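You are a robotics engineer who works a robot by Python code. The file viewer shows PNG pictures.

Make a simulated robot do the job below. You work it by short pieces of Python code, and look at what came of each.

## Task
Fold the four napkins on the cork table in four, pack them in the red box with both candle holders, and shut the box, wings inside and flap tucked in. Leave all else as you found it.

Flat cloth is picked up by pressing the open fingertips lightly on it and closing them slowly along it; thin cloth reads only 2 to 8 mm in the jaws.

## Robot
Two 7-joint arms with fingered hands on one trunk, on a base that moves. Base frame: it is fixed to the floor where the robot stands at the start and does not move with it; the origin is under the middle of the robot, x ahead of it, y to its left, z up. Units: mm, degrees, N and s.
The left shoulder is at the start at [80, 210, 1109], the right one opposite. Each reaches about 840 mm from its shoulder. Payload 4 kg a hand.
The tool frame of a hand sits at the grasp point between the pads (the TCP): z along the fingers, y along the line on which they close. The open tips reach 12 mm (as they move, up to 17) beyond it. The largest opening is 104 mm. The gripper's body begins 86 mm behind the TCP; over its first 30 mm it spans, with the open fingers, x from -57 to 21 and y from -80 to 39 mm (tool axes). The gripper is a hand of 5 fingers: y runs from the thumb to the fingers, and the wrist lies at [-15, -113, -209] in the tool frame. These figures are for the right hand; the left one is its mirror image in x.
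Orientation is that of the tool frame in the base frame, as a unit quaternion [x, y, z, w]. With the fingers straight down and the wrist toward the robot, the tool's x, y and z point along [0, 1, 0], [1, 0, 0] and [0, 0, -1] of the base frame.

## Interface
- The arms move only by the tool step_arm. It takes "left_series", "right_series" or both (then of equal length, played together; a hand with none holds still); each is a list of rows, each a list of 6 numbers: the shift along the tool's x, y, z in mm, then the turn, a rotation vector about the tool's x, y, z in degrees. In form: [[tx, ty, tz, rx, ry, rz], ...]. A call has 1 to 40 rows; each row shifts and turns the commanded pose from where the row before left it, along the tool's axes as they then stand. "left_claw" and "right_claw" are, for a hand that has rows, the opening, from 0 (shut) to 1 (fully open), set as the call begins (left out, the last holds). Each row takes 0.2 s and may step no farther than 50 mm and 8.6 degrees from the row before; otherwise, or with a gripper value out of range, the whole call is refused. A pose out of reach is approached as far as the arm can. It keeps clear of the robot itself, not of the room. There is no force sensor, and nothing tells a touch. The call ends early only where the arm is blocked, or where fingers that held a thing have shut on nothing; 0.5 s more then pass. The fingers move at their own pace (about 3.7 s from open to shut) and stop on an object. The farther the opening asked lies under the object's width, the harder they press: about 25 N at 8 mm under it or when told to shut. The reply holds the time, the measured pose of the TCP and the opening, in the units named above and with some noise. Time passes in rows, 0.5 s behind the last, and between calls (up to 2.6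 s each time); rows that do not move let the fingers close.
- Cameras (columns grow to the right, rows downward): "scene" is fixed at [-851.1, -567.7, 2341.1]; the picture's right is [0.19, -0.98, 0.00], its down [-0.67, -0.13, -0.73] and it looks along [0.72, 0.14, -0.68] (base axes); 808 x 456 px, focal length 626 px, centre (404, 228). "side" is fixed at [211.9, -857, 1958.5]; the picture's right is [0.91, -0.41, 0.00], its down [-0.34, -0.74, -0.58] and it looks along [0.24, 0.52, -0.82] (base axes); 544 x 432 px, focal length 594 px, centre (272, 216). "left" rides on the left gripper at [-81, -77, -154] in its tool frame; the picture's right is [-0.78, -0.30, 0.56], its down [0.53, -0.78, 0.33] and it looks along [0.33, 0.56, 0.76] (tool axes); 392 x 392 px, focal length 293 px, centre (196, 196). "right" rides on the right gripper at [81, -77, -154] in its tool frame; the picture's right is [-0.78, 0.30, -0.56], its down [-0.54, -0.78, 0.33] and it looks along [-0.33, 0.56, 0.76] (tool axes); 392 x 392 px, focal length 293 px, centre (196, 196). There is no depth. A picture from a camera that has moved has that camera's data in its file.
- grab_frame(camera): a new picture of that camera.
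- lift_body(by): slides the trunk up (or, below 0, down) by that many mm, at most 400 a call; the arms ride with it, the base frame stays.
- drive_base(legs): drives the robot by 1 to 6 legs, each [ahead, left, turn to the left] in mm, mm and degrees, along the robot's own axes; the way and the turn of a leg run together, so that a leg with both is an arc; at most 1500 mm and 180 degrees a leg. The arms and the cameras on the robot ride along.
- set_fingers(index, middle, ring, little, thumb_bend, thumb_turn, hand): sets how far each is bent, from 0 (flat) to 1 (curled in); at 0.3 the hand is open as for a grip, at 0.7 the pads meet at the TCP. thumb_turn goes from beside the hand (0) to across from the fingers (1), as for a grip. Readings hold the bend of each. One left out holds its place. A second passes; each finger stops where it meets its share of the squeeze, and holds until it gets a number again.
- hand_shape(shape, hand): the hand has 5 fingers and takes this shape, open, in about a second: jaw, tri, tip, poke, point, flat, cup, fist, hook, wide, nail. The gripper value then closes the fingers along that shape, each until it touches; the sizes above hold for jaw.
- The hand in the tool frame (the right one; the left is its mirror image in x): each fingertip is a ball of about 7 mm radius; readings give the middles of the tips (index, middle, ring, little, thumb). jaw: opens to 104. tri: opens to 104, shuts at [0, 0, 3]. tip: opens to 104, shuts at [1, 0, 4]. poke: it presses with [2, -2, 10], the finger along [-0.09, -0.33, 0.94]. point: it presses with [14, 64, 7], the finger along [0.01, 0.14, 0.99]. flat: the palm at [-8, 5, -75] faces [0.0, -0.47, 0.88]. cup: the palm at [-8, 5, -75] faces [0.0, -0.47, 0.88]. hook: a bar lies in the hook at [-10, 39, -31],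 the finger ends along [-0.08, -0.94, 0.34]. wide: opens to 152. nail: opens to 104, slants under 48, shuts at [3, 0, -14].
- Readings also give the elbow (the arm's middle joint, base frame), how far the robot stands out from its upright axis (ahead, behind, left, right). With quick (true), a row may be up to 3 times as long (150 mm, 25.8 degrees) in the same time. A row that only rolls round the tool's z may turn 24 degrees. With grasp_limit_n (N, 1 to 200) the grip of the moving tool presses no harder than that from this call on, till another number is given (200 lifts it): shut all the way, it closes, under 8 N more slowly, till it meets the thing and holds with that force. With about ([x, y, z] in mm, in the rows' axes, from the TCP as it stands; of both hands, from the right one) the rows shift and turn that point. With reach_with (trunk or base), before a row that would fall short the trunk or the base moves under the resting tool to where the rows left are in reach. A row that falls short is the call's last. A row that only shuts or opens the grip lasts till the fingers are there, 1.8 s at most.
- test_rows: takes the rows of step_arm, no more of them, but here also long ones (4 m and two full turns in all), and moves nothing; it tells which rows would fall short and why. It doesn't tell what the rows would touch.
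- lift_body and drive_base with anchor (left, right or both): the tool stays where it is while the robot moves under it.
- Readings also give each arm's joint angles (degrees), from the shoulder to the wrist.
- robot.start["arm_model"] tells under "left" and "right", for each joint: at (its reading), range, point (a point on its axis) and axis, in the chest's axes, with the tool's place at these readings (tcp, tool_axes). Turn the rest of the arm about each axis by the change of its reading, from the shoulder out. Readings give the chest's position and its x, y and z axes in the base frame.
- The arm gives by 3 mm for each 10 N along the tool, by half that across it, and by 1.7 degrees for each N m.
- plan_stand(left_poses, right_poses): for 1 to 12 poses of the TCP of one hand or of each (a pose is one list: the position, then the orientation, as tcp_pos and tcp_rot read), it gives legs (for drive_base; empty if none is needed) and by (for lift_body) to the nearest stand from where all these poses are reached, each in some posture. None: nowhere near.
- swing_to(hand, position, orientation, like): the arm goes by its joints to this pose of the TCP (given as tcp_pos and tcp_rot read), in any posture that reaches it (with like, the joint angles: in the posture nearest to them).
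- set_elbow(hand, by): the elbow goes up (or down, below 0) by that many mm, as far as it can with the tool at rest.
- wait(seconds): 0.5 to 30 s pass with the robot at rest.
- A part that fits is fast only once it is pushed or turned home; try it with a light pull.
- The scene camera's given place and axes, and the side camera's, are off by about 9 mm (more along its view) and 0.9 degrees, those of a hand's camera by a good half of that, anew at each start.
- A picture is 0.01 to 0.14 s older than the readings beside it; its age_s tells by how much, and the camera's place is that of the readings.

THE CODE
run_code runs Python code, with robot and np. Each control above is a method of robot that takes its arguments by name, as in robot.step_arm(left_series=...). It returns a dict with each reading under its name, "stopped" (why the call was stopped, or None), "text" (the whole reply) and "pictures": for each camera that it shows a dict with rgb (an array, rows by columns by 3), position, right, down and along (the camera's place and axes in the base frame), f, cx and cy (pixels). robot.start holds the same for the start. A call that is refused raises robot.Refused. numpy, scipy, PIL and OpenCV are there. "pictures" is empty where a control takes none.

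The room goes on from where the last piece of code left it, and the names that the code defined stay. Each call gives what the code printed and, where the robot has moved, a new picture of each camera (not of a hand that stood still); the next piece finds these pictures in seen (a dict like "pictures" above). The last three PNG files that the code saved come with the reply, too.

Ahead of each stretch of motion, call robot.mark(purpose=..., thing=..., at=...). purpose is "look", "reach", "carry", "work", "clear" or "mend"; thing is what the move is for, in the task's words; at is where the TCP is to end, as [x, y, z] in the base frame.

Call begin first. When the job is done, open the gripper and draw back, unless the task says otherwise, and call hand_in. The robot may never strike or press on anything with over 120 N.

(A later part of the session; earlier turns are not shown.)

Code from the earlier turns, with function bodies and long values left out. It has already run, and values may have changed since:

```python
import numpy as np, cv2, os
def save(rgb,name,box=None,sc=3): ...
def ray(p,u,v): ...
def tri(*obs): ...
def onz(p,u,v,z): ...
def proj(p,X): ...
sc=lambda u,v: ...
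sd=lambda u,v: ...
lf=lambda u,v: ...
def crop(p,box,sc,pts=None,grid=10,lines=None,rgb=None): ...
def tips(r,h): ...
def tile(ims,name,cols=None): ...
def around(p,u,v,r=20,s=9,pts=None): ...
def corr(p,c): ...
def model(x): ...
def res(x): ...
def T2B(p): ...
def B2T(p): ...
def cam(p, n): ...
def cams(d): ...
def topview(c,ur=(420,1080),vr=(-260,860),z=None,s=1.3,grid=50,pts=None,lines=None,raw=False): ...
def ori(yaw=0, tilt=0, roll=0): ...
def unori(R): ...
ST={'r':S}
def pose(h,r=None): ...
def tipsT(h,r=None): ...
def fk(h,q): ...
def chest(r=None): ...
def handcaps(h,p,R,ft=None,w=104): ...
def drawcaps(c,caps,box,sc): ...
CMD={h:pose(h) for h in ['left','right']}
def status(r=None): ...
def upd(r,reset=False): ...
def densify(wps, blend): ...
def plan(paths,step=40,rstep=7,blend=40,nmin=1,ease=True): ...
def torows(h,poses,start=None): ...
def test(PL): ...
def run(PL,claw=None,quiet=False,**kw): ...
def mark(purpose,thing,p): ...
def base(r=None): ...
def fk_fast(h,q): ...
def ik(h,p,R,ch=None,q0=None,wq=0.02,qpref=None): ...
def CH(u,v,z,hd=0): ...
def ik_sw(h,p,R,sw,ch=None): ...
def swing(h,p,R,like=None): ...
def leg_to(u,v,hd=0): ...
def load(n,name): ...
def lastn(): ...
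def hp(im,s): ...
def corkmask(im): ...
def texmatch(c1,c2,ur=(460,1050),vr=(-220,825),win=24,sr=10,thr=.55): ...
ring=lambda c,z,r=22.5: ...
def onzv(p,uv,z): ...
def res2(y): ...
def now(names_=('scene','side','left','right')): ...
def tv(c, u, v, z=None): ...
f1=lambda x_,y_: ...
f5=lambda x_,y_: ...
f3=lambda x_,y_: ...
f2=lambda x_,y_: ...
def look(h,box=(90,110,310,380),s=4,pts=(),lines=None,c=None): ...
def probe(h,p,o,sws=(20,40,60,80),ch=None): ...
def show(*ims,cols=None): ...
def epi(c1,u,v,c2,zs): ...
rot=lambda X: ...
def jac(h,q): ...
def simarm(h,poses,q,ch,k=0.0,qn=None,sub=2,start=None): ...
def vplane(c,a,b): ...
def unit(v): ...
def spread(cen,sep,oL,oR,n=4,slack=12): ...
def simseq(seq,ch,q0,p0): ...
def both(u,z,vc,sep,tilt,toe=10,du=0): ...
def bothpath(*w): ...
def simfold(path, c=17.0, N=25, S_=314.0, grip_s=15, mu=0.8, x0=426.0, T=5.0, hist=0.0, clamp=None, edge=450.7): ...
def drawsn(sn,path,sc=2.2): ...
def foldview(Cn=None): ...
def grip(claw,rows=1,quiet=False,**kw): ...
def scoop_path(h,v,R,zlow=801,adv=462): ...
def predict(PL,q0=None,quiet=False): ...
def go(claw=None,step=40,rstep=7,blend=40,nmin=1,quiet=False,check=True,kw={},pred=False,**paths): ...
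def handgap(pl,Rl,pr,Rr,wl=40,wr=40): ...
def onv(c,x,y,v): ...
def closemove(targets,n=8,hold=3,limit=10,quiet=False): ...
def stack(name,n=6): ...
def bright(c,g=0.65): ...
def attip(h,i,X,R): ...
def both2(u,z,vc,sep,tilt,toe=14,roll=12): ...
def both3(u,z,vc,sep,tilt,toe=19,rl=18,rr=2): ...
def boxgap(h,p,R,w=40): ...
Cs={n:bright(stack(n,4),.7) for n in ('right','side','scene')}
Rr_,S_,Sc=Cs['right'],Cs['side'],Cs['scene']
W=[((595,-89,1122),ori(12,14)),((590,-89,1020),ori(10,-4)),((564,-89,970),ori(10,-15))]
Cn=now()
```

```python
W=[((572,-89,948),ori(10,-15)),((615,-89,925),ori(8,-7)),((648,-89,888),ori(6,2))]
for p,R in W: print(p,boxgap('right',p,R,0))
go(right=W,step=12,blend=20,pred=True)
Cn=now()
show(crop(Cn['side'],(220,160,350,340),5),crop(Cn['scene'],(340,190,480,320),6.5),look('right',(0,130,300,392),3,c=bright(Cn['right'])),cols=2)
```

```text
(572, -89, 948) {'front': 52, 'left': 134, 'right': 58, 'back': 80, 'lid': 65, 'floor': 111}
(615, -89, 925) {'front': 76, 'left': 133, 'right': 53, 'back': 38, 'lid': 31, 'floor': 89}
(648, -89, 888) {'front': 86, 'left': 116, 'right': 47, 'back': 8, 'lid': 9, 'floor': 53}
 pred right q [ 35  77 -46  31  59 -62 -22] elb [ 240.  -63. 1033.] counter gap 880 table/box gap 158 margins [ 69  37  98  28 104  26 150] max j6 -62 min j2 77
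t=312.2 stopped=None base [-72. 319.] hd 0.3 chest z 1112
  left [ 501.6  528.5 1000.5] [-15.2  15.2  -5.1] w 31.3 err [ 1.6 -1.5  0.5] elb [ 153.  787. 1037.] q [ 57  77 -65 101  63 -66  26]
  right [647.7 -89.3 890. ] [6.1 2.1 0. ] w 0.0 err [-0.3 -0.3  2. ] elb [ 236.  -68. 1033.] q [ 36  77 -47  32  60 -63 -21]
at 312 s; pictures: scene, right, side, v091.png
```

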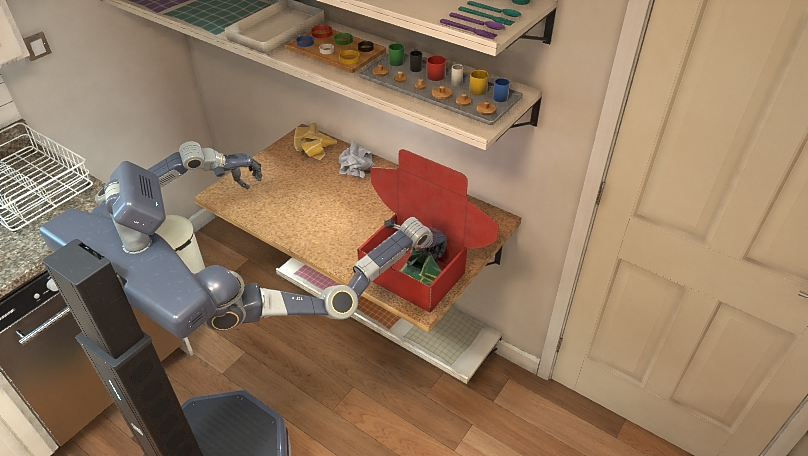

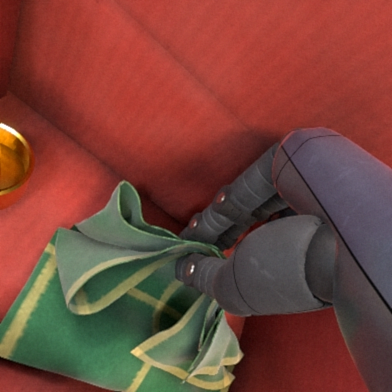

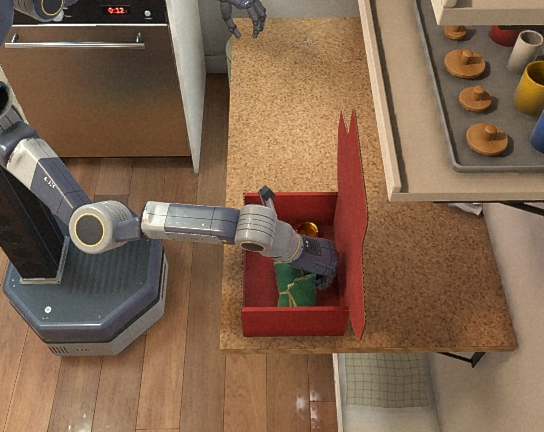

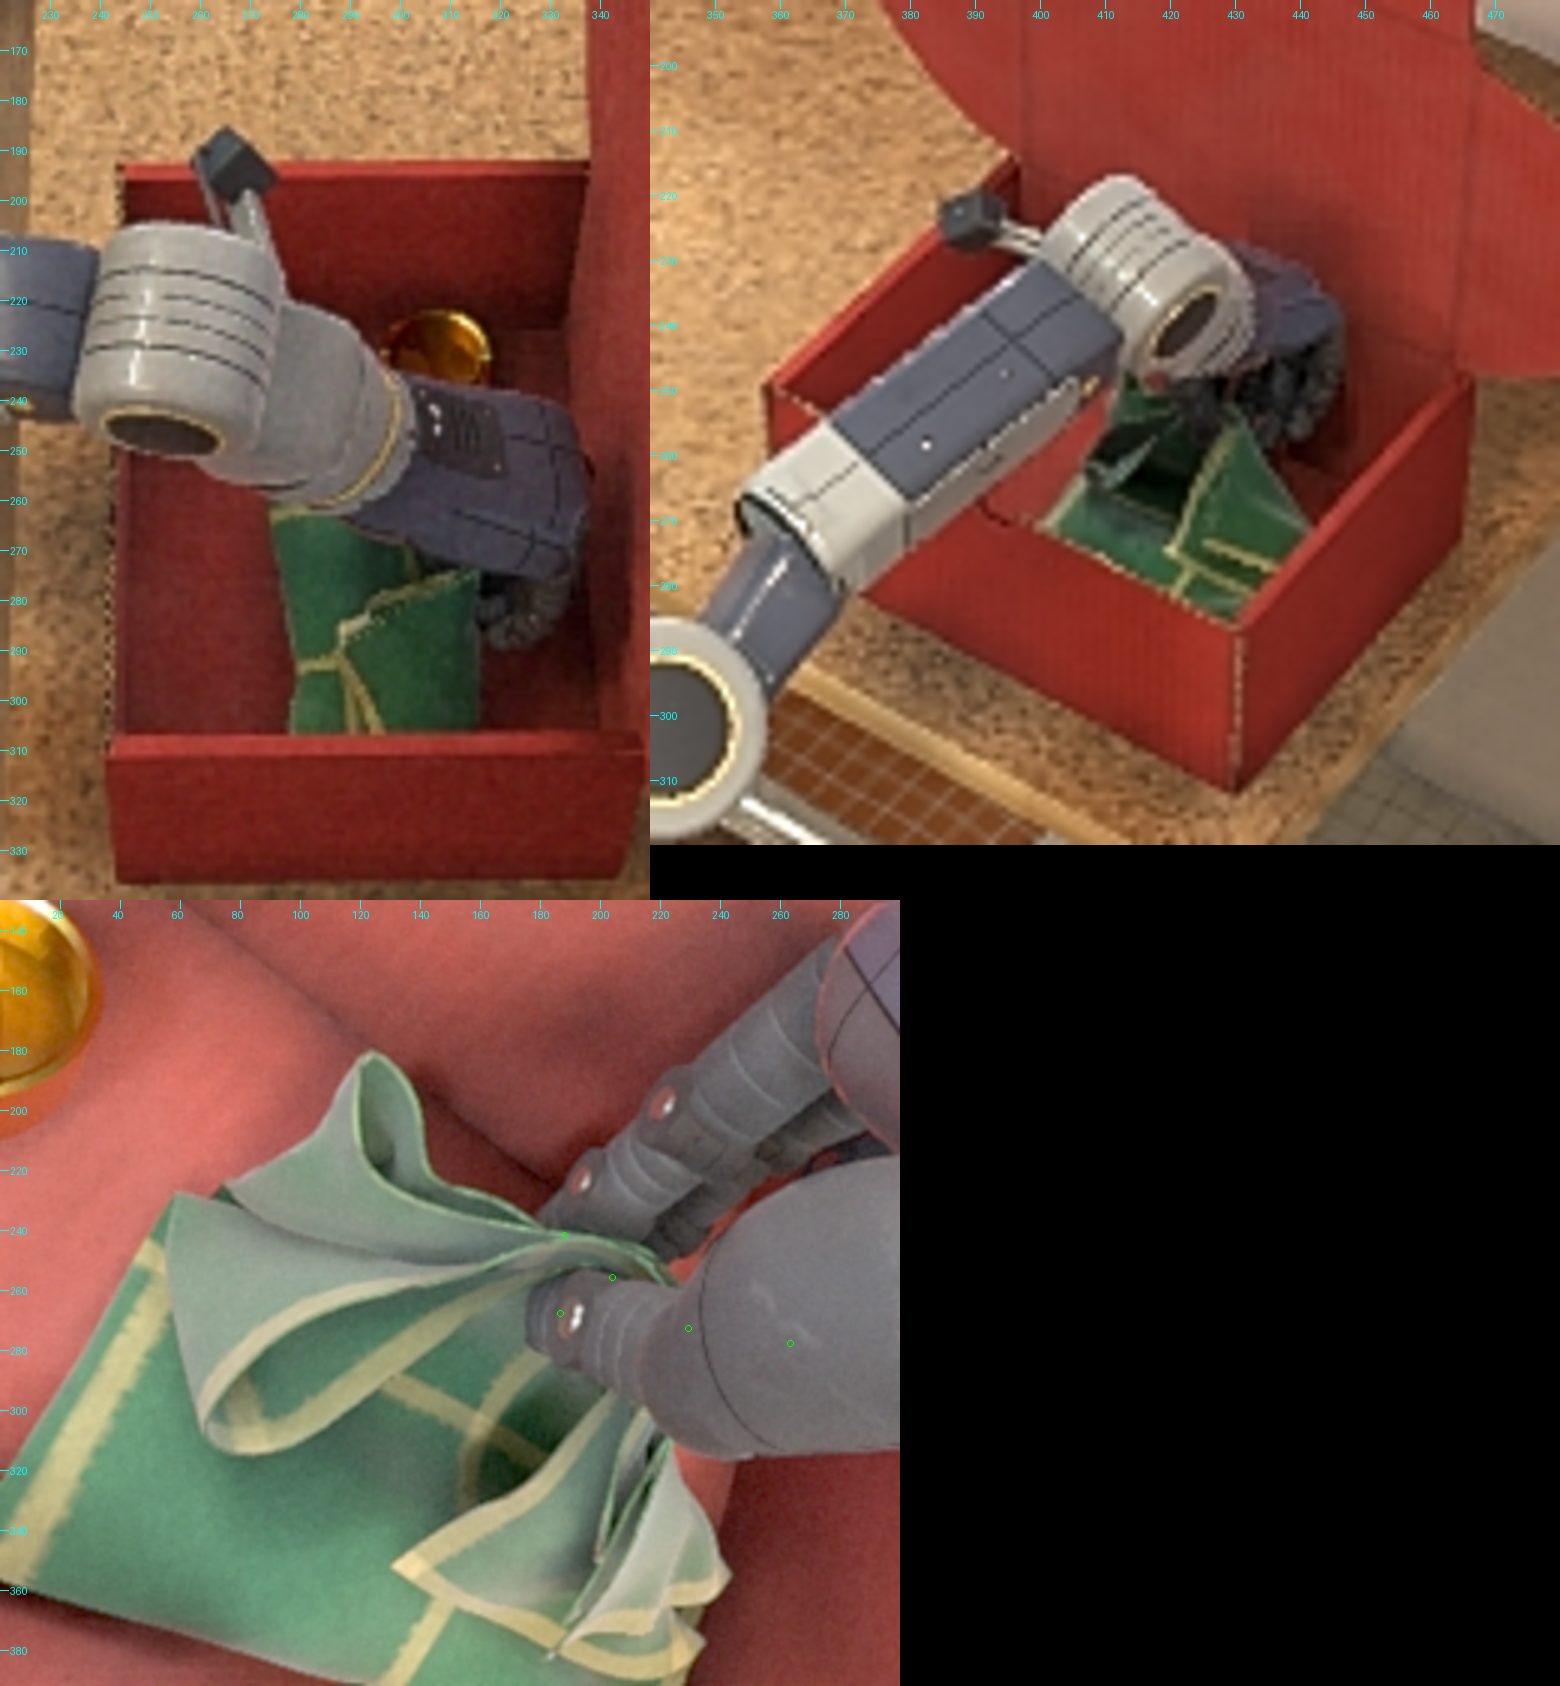

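```python
W=[((630,-89,876),ori(6,-4)),((585,-89,874),ori(6,-16))]
for p,R in W: print(p,boxgap('right',p,R,0))
go(right=W,step=10,rstep=4,blend=15,pred=True)
Cn=now()
show(crop(Cn['side'],(220,160,350,340),5),crop(Cn['scene'],(340,190,480,320),6.5),look('right',(0,130,300,392),3,c=bright(Cn['right'])),cols=2)
```

```text
(630, -89, 876) {'front': 80, 'left': 112, 'right': 43, 'back': 17, 'lid': 19, 'floor': 41}
(585, -89, 874) {'front': 47, 'left': 117, 'right': 44, 'back': 48, 'lid': 51, 'floor': 37}
 pred right q [ 35  80 -51  29  58 -79 -18] elb [ 244.  -64. 1049.] counter gap 880 table/box gap 158 margins [ 72  44  96  27 104  36 151] max j6 -63 min j2 78
t=314.5 stopped=None base [-72. 319.] hd 0.3 chest z 1112
  left [ 501.4  528.5 1000.6] [-15.2  15.2  -5.1] w 31.3 err [ 1.4 -1.5  0.6] elb [ 153.  787. 1037.] q [ 57  77 -65 101  63 -66  26]
  right [584.5 -89.7 875.9] [  5.9 -16.2  -0.2] w 0.0 err [-0.5 -0.7  1.9] elb [ 241.  -67. 1048.] q [ 35  80 -51  31  57 -80 -17]
at 314 s; pictures: scene, right, side, v092.png
```

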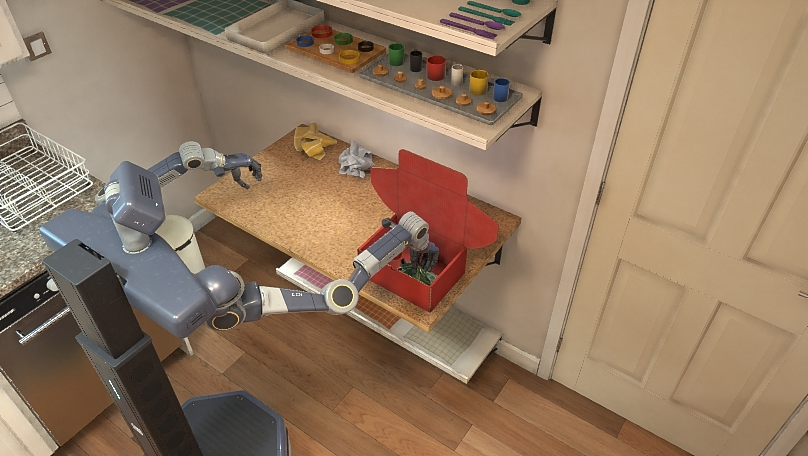

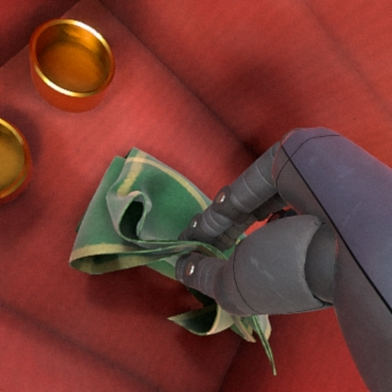

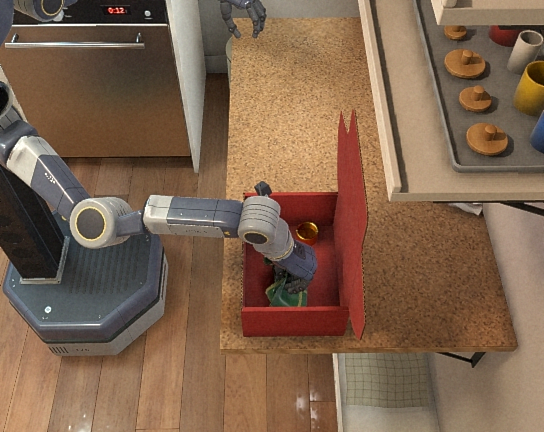

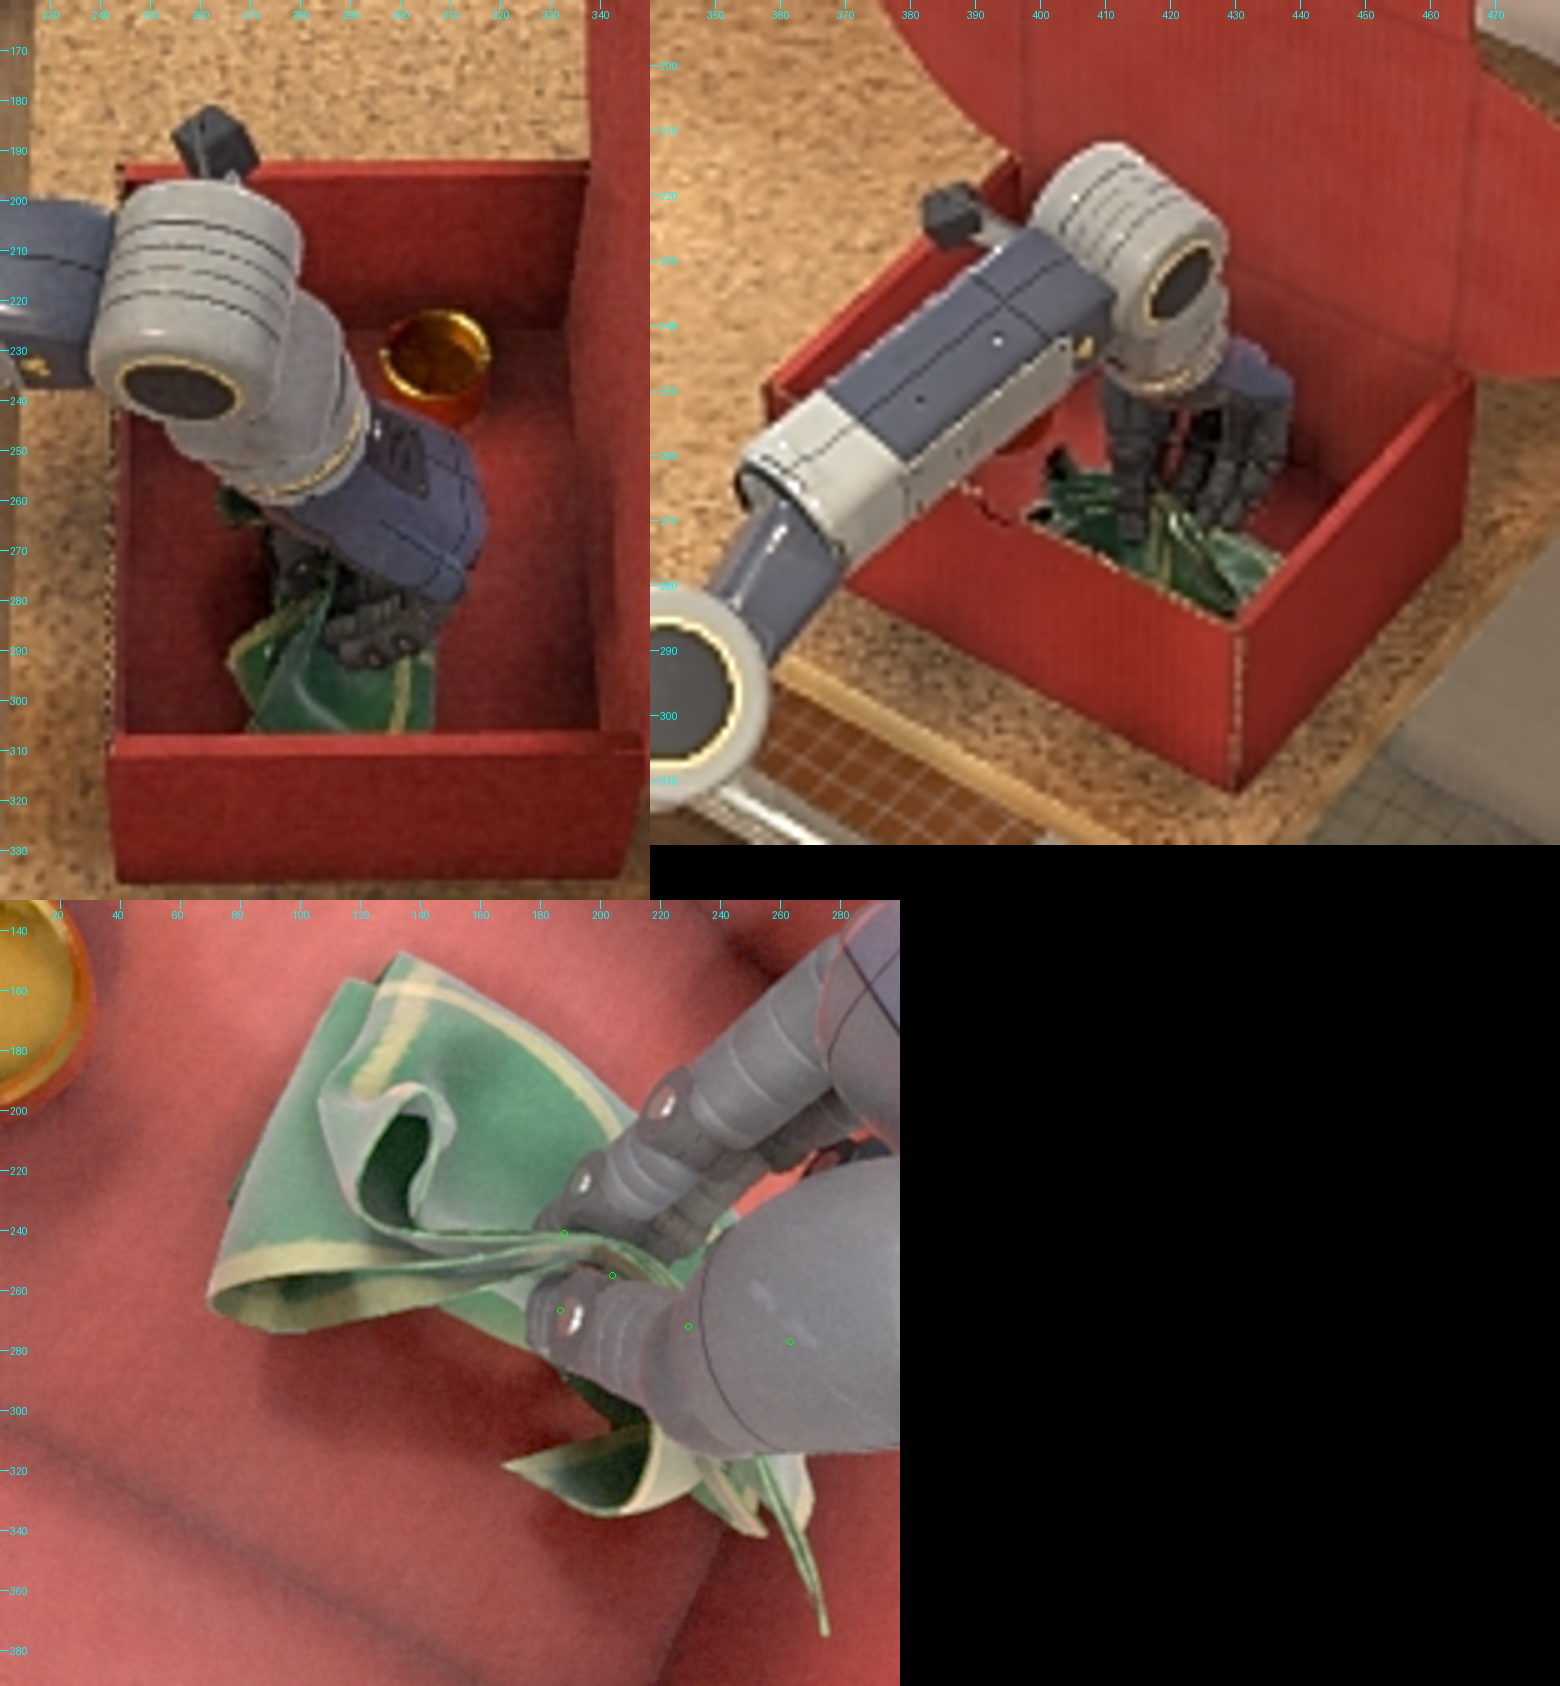

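```python
status()
import inspect
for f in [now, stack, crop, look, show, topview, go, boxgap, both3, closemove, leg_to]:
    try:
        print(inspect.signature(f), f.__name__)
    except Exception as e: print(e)
```

```text
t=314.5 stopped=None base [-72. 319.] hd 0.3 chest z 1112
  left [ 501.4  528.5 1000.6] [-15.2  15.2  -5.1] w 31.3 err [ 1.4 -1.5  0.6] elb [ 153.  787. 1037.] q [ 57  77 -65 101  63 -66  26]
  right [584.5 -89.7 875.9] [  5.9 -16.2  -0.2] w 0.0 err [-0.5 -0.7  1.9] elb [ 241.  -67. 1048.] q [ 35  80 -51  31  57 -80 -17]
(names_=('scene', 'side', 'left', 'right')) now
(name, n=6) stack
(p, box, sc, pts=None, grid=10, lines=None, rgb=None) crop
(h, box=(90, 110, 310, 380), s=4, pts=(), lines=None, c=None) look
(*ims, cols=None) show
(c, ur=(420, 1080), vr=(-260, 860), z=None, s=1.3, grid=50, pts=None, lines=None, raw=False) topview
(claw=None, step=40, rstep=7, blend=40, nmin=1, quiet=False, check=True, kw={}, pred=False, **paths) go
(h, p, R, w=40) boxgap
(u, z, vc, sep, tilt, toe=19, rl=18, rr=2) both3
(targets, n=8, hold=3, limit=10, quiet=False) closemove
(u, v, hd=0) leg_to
at 314 s; pictures: none, as the robot has not moved
```

```python
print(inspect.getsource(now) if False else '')
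P=now()
print(type(P), P.keys() if hasattr(P,'keys') else None)
from PIL import Image
a=stack('side',6); b=stack('scene',6); c=stack('right',4); d=stack('left',4)
print(type(a), a.keys() if hasattr(a,'keys') else None)
im1=crop(a,(220,160,350,340),5); im2=crop(b,(340,190,480,320),6)
show(im1,im2)
```

```text
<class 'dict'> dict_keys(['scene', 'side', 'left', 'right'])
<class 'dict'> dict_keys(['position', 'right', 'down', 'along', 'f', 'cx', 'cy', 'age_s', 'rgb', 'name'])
at 314 s; pictures: v093.png
```

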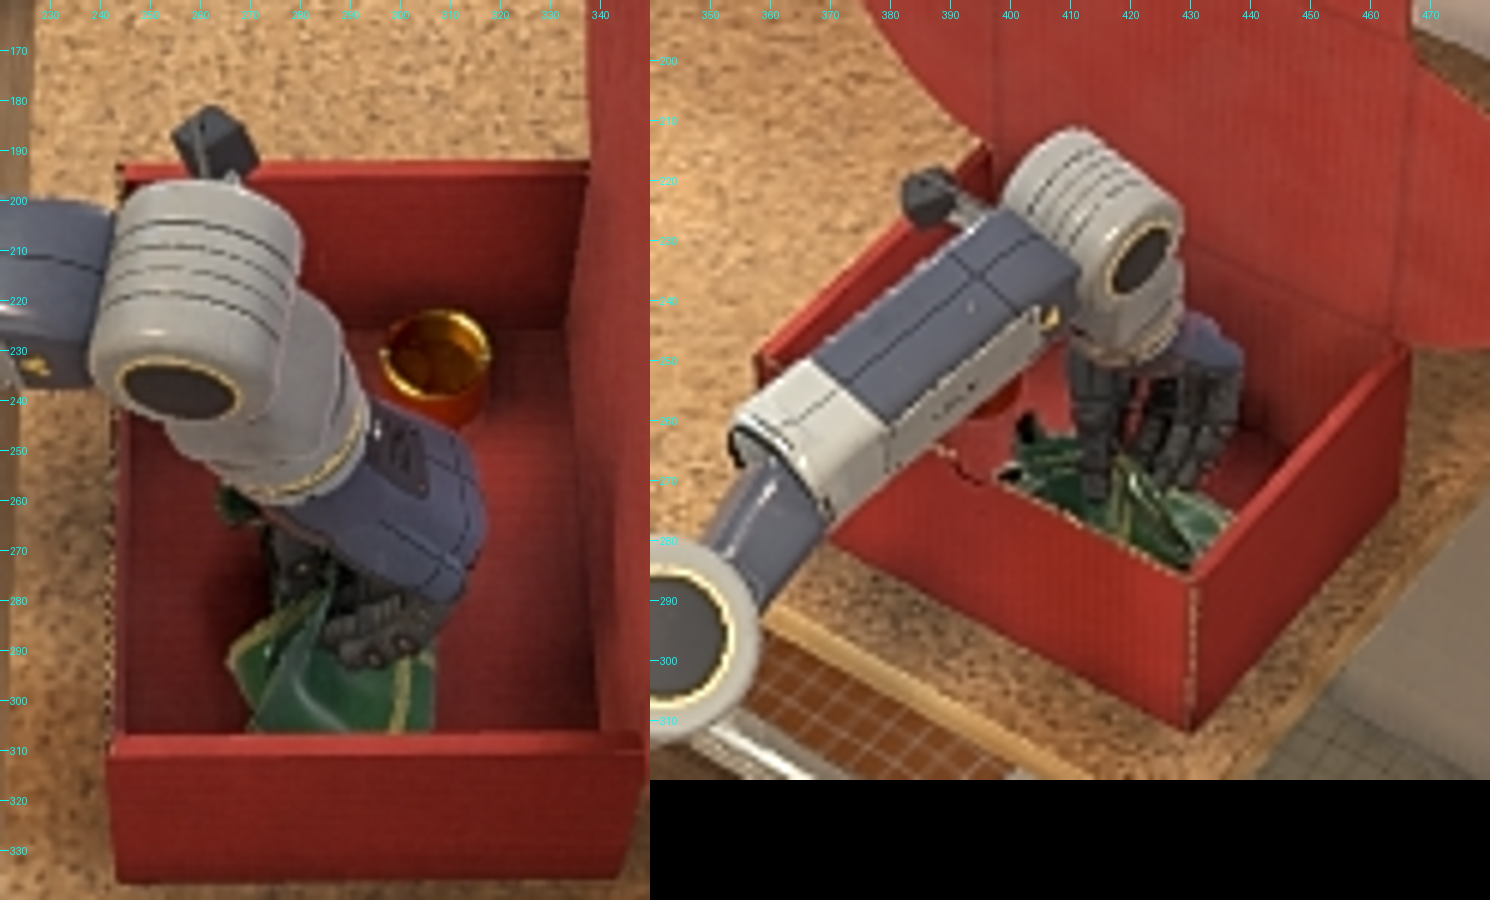

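```python
im3=crop(bright(c,1.6),(0,0,392,392),2,grid=50); im4=crop(d,(0,0,392,392),2,grid=50)
show(im3,im4)
show(crop(b,(0,0,808,456),2,grid=50))
show(crop(a,(0,0,544,432),2.5,grid=50))
```

```text
at 314 s; pictures: v094.png, v095.png, v096.png
```

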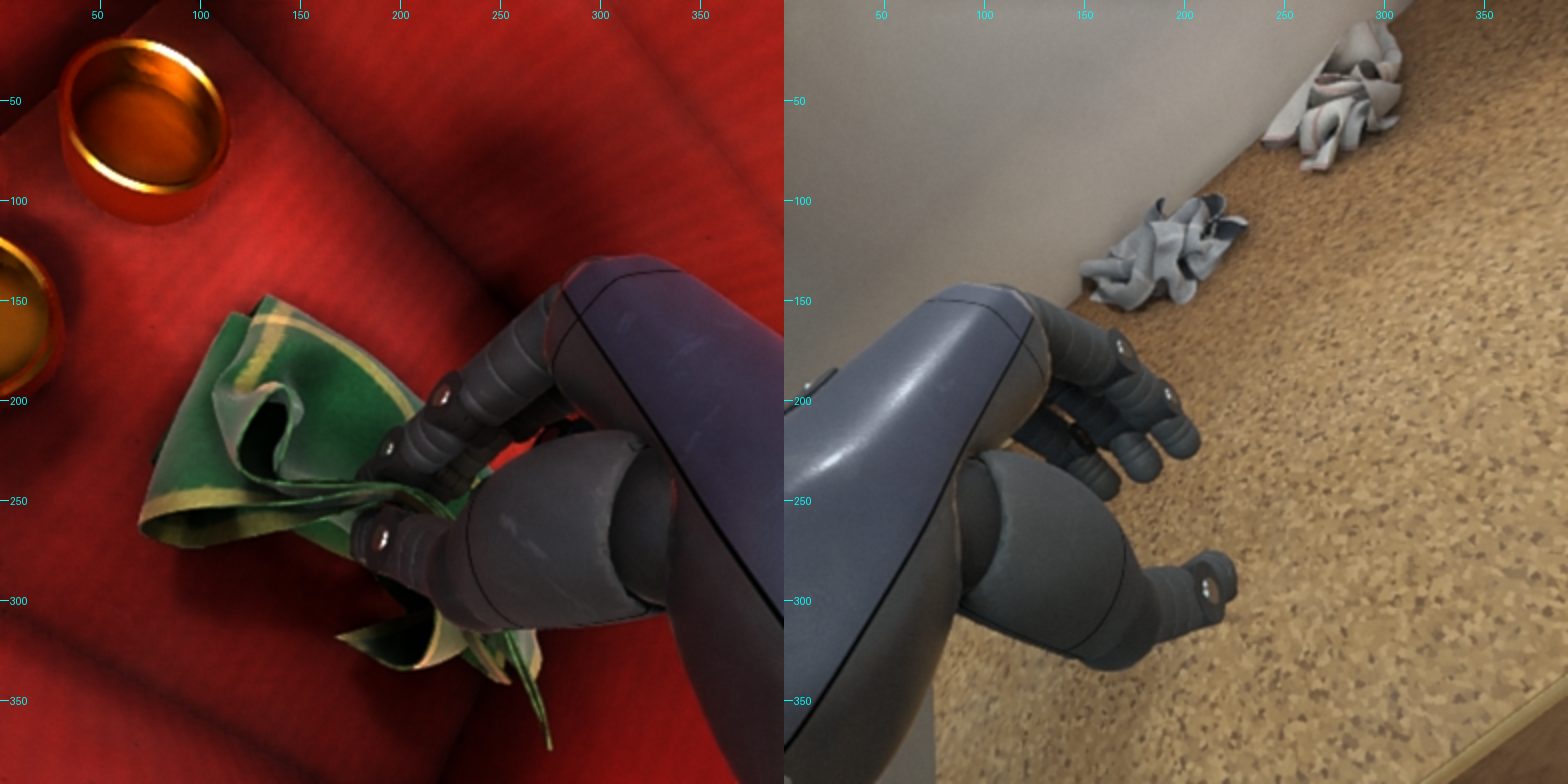

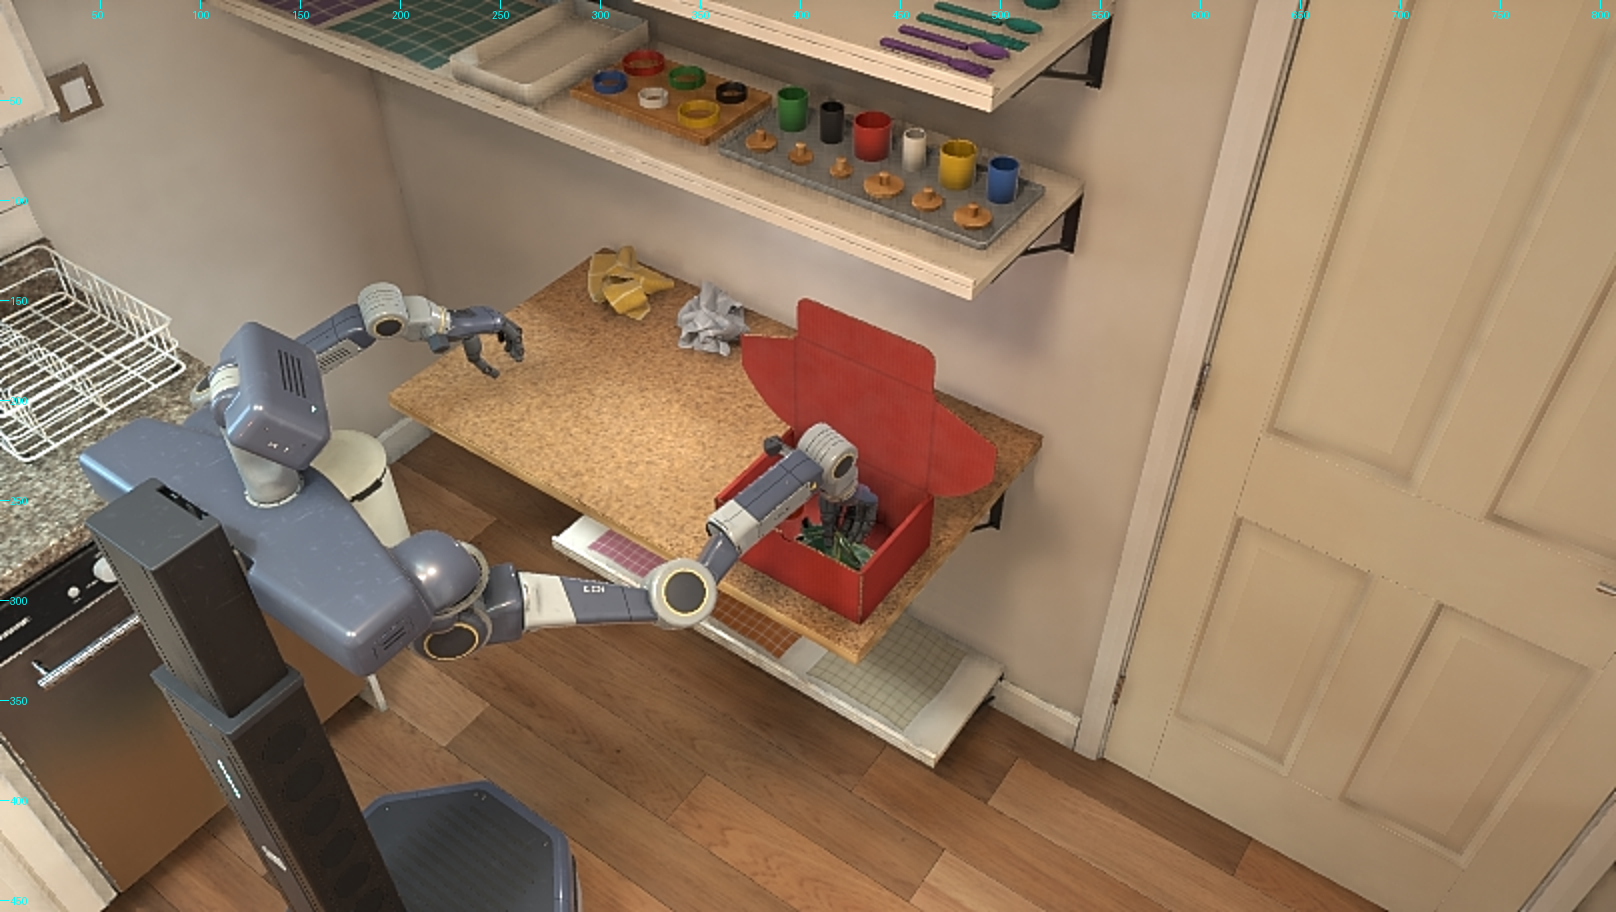

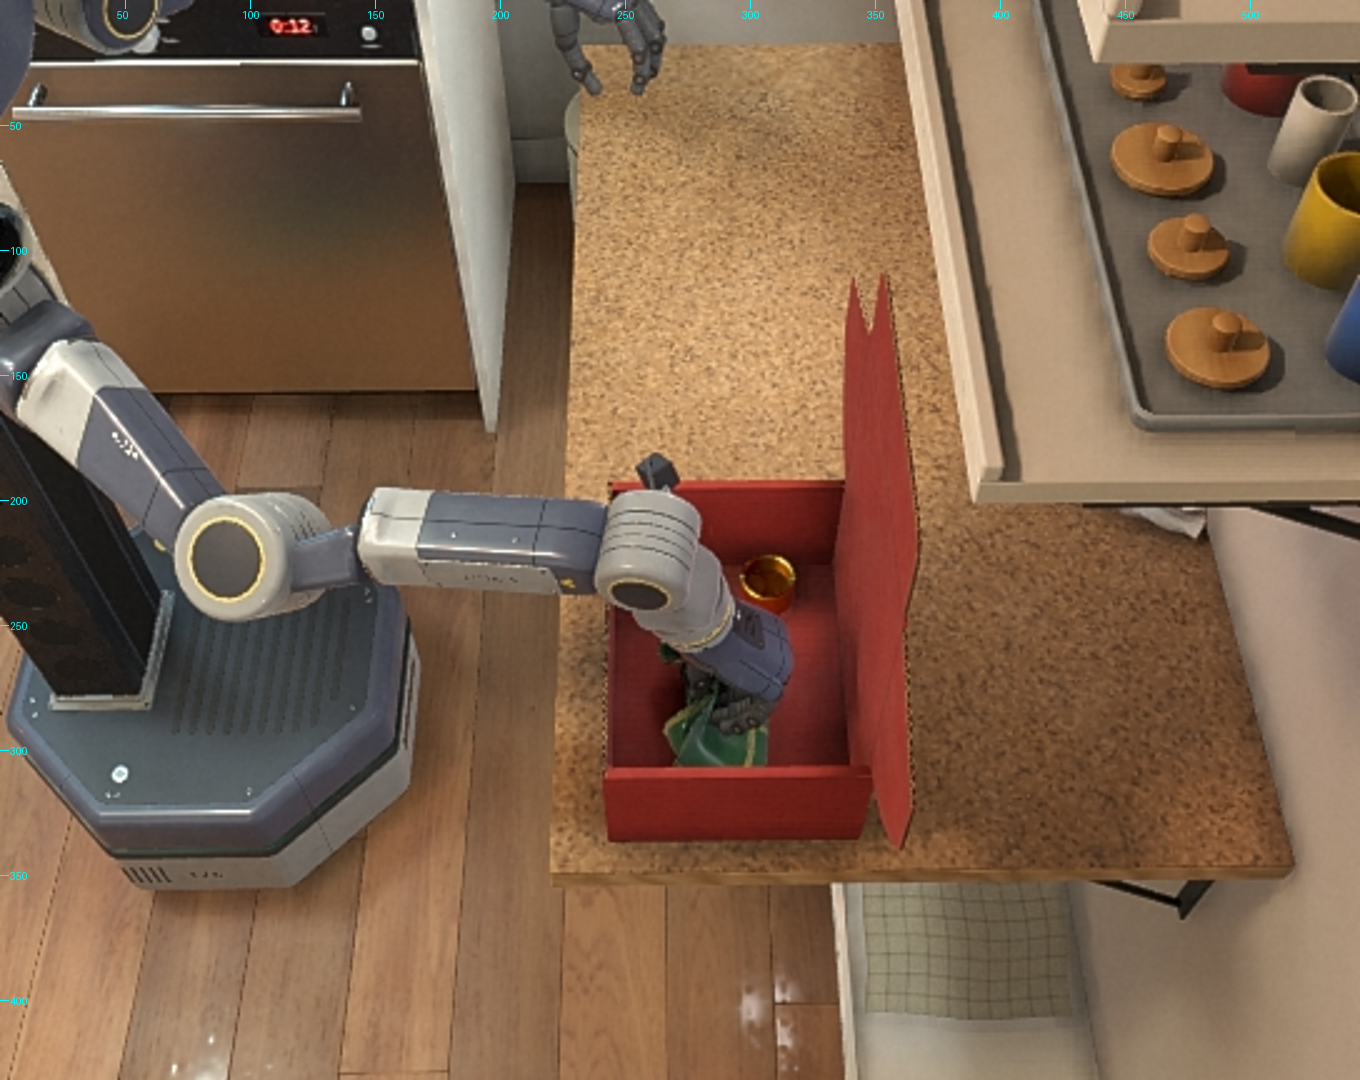

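```python
q0={h:np.array(ST['r'][h+'_joint angles'],float) for h in CMD}
# simulate anchored drive
q=q0['right'].copy()
for t in np.linspace(0,1,30):
    ch=CH(-72+272*t,319+27*t,1112+97*t)
    q,e=simarm('right',[CMD['right']],q,ch)[0]
print(q.round(0),e.round(0))
print(chest())
W=[((575,-89,925),ori(6,-20)),((540,-89,964),ori(6,-24)),((540,-89,945),ori(6,-25)),((590,-89,905),ori(6,-30)),((620,-89,868),ori(6,-30))]
simseq([('w%d'%i,dict(right=[w])) for i,w in enumerate(W)],CH(200,346,1209),dict(right=q),dict(right=CMD['right']))
for w in W: print(w[0],boxgap('right',*w,w=0),boxgap('right',*w,w=104))
print(ST['r']['right_fingertips'],ST['r']['right_bend'])
```

```text
[ 88.  42. -64.  96.  47. -92. -19.] [268. -55. 980.]
(array([ -66.81,  323.8 , 1112.5 ]), Rotation.from_matrix(array([[ 1., -0.,  0.],
                            [ 0.,  1., -0.],
                            [-0.,  0.,  1.]])))
w0       right q [  84   49  -59   98   52 -102  -13] elb [ 284  -84 1007] minz 993 maxv -70 marg [ 21  75  85  49 112  13 156] j6max -97 j2min 45
w1       right q [  85   54  -57  102   57 -111  -10] elb [ 281  -98 1024] minz 1015 maxv -91 marg [ 22  70  89  45 107   4 160] j6max -107 j2min 51
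w2       right q [  86   52  -59  101   55 -110  -11] elb [ 277  -92 1016] minz 1016 maxv -92 marg [ 21  72  88  46 109   5 161] j6max -110 j2min 52
w3       right q [  75   54  -62   87   51 -104  -10] elb [ 321  -95 1025] minz 1017 maxv -93 marg [ 23  70  85  48 110   6 161] j6max -104 j2min 52
w4       right q [ 70  53 -63  79  49 -97 -12] elb [ 340  -88 1022] minz 1022 maxv -88 marg [ 34  71  84  64 114  15 160] j6max -97 j2min 53
(575, -89, 925) {'front': 51, 'left': 130, 'right': 52, 'back': 65, 'lid': 57, 'floor': 88} {'front': 7, 'left': 130, 'right': 55, 'back': 52, 'lid': 57, 'floor': 70}
(540, -89, 964) {'front': 30, 'left': 139, 'right': 63, 'back': 111, 'lid': 89, 'floor': 127} {'front': 39, 'left': 136, 'right': 59, 'back': 89, 'lid': 89, 'floor': 105}
(540, -89, 945) {'front': 21, 'left': 135, 'right': 55, 'back': 99, 'lid': 88, 'floor': 108} {'front': 22, 'left': 133, 'right': 57, 'back': 88, 'lid': 88, 'floor': 86}
(590, -89, 905) {'front': 67, 'left': 124, 'right': 49, 'back': 32, 'lid': 34, 'floor': 67} {'front': 26, 'left': 124, 'right': 49, 'back': 32, 'lid': 34, 'floor': 41}
(620, -89, 868) {'front': 95, 'left': 112, 'right': 45, 'back': 1, 'lid': 11, 'floor': 30} {'front': 56, 'left': 112, 'right': 45, 'back': 1, 'lid': 11, 'floor': 4}
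[[5.0, 5.2, 4.4], [-9.6, 3.5, 6.2], [-26.8, -0.7, -0.3], [-43.2, 2.1, -13.0], [0.3, -9.8, 4.0]] [0.68, 0.7, 0.72, 0.72, 0.7, 1.0]
at 314 s; pictures: none, as the robot has not moved
```

```python
mark('mend','green napkin',CMD['right'][0])
upd(robot.lift_body(by=85,anchor='right'),True);status()
upd(robot.drive_base(legs=[leg_to(195,342)],anchor='right'),True);status()
C=now()
show(crop(C['side'],(220,160,350,340),5),crop(C['scene'],(340,190,480,320),6),crop(bright(C['right']),(0,0,392,392),2,grid=50),crop(C['left'],(0,0,392,392),2,grid=50),cols=2)
```

```text
t=316.5 stopped=None base [-72. 319.] hd 0.3 chest z 1196
  left [ 501.5  528.4 1084.9] [-15.2  15.2  -5.1] w 31.3 err [0. 0. 0.] elb [ 153.  787. 1122.] q [ 57  77 -66 101  64 -66  26]
  right [585.3 -89.2 875.2] [  6. -16.  -0.] w 0.0 err [0. 0. 0.] elb [ 236.  -58. 1097.] q [ 34  73 -53  27  57 -70 -20]
t=322.4 stopped=None base [193. 343.] hd -0.4 chest z 1198
  left [ 769.2  546.6 1085.6] [-15.6  15.1  -5.1] w 31.3 err [0. 0. 0.] elb [ 423.  807. 1123.] q [ 56  77 -66 101  63 -66  26]
  right [582.9 -89.8 875.9] [  6.1 -15.9   0.1] w 0.0 err [0. 0. 0.] elb [264. -67. 976.] q [ 88  44 -64  98  49 -93 -17]
at 322 s; pictures: scene, left, side, v097.png
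```

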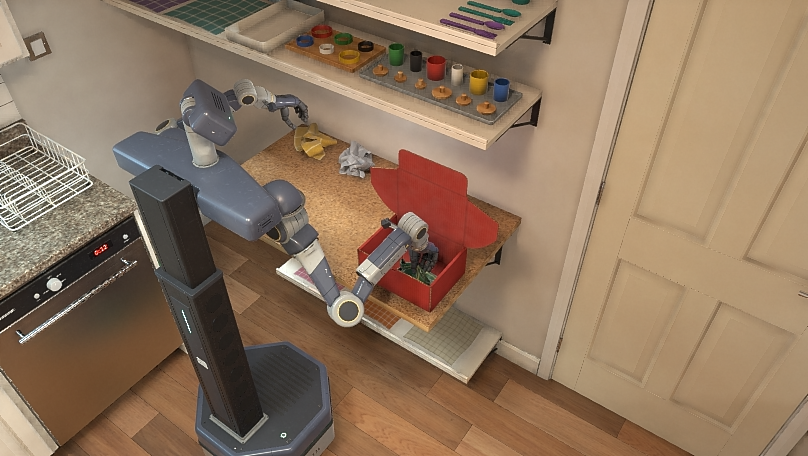

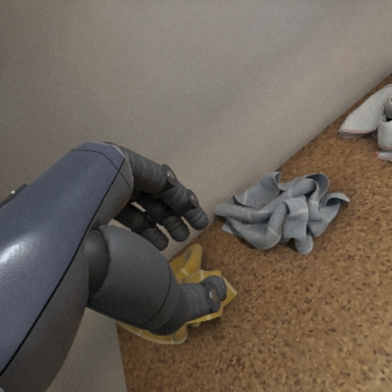

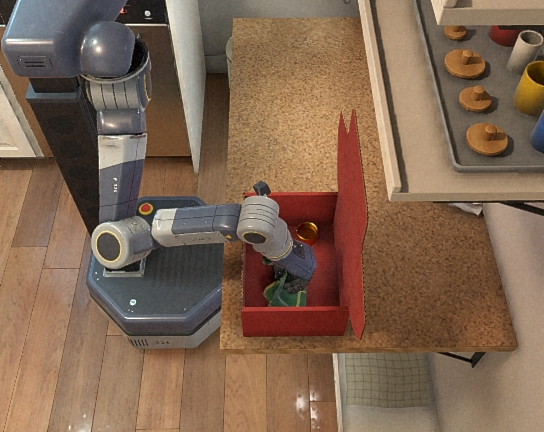

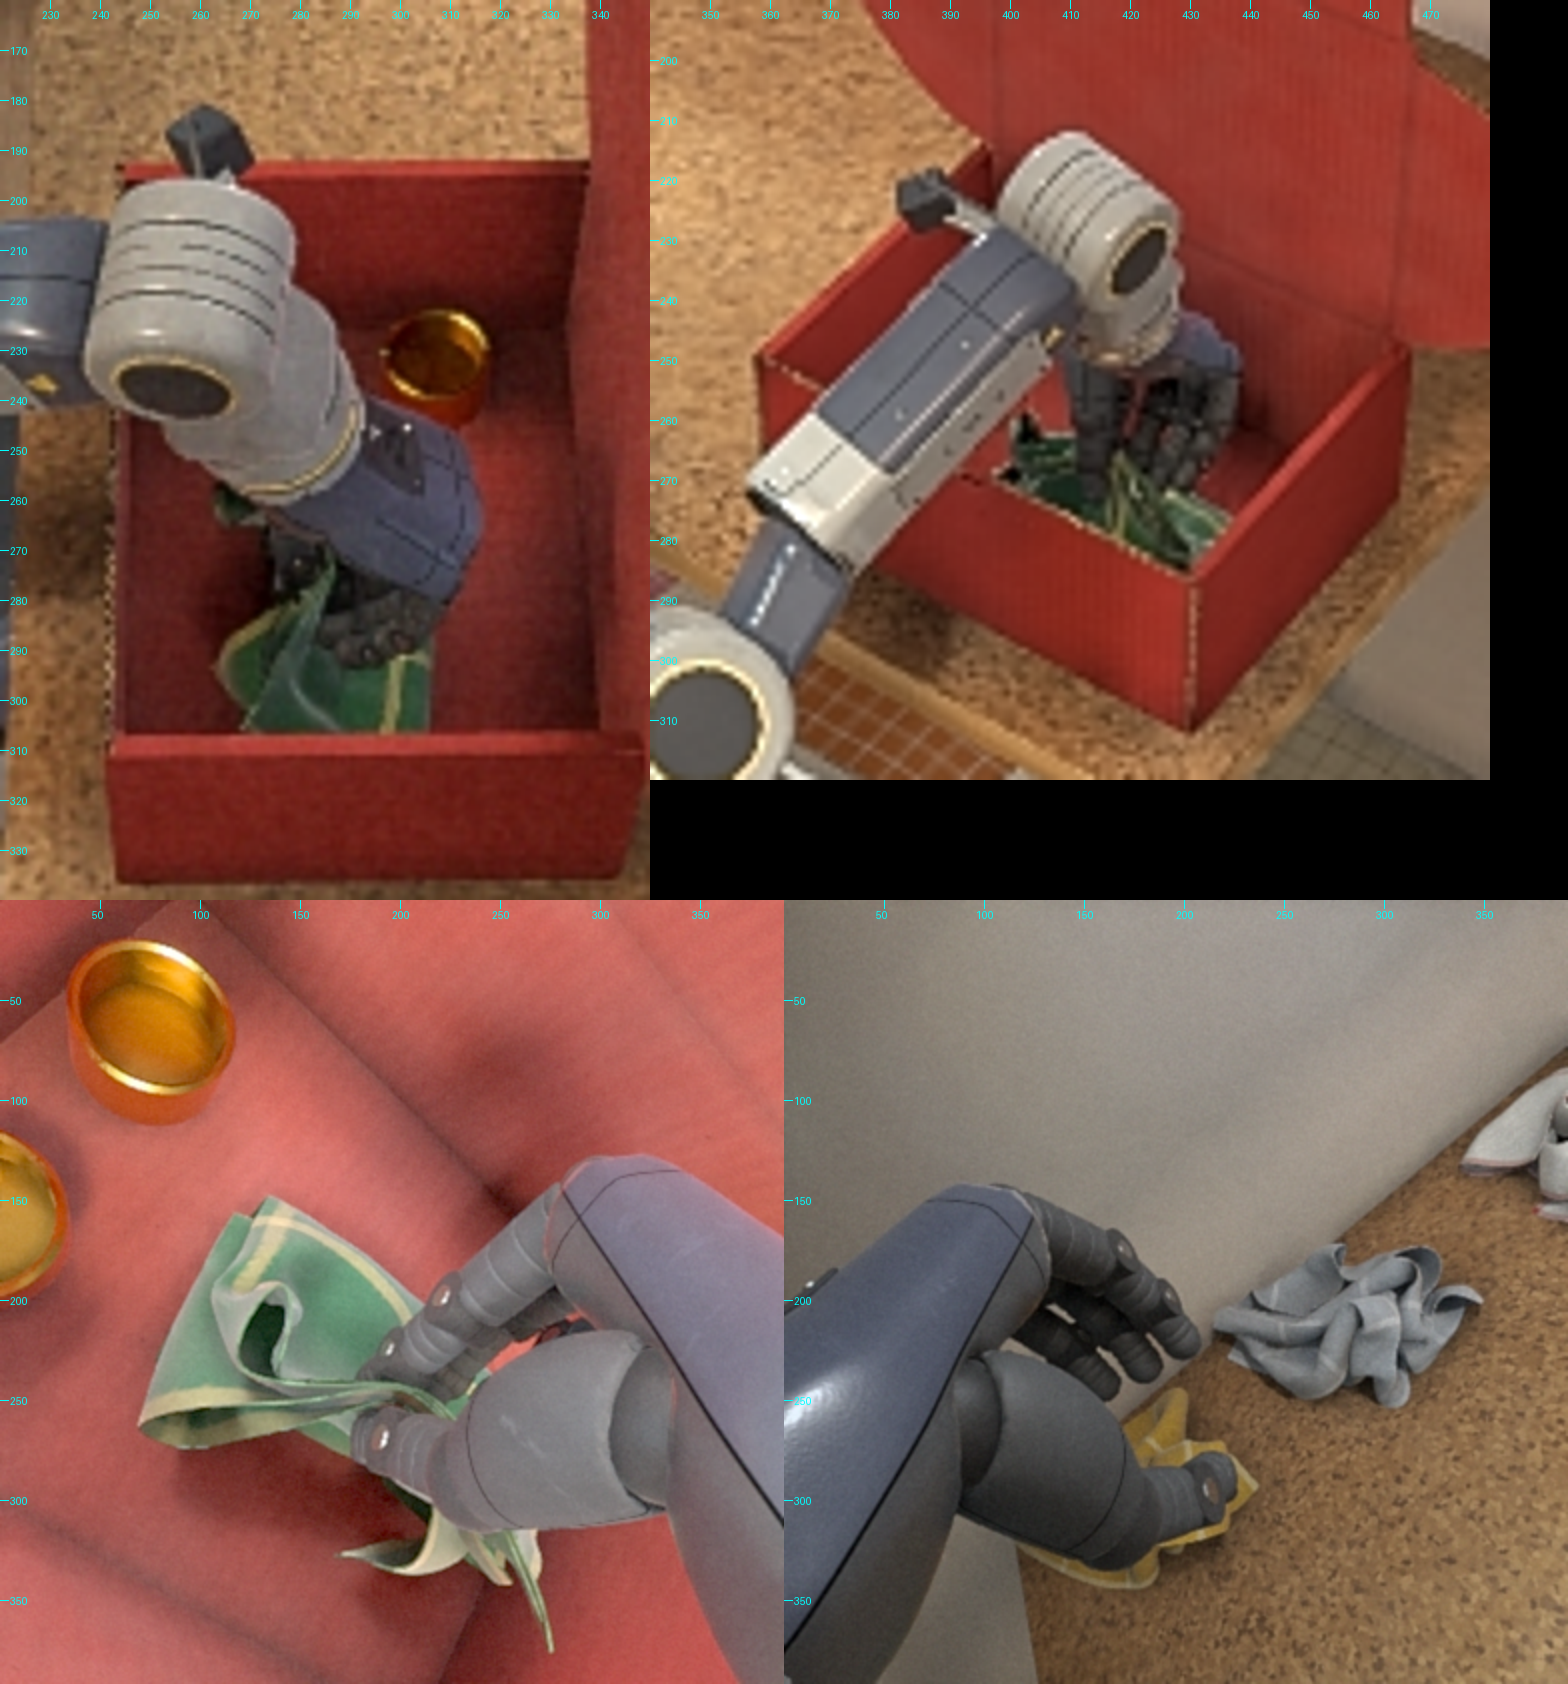

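```python
c=stack('right',6)
for px,zs in [((115,158),(825,835,850)),((133,149),(825,835,850)),((70,262),(830,850,870,890)),((210,208),(825,835,850)),((170,329),(840,860,880)),((275,375),(840,860,880))]:
    print(px,[onz(c,*px,z) for z in zs])
import os,glob
print(os.getcwd(),sorted(glob.glob('v0*.png'))[-40:])
show(crop(bright(c),(50,120,310,392),5,grid=20))
```

```text
(115, 158) [array([611.8, -21.5, 825. ]), array([608.7, -21.3, 835. ]), array([604.1, -20.9, 850. ])]
(133, 149) [array([625.8, -27.2, 825. ]), array([622.1, -26.7, 835. ]), array([616.4, -25.9, 850. ])]
(70, 262) [array([538.5, -40.7, 830. ]), array([539.4, -38.4, 850. ]), array([540.3, -36. , 870. ]), array([541.2, -33.7, 890. ])]
(210, 208) [array([ 629.6, -103.9,  825. ]), array([625.7, -99.7, 835. ]), array([619.8, -93.5, 850. ])]
(170, 329) [array([ 537.4, -120.1,  840. ]), array([ 538.4, -109.4,  860. ]), array([539.5, -98.8, 880. ])]
(275, 375) [array([ 550.3, -222.2,  840. ]), array([ 550., -201.,  860.]), array([ 549.7, -179.8,  880. ])]
/workdir/runs/start0 ['v058.png', 'v059.png', 'v060.png', 'v061.png', 'v062.png', 'v063.png', 'v064.png', 'v065.png', 'v066.png', 'v067.png', 'v068.png', 'v069.png', 'v070.png', 'v071.png', 'v072.png', 'v073.png', 'v074.png', 'v075.png', 'v076.png', 'v077.png', 'v078.png', 'v079.png', 'v080.png', 'v081.png', 'v082.png', 'v083.png', 'v084.png', 'v085.png', 'v086.png', 'v087.png', 'v088.png', 'v089.png', 'v090.png', 'v091.png', 'v092.png', 'v093.png', 'v094.png', 'v095.png', 'v096.png', 'v097.png']
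at 322 s; pictures: v098.png
```

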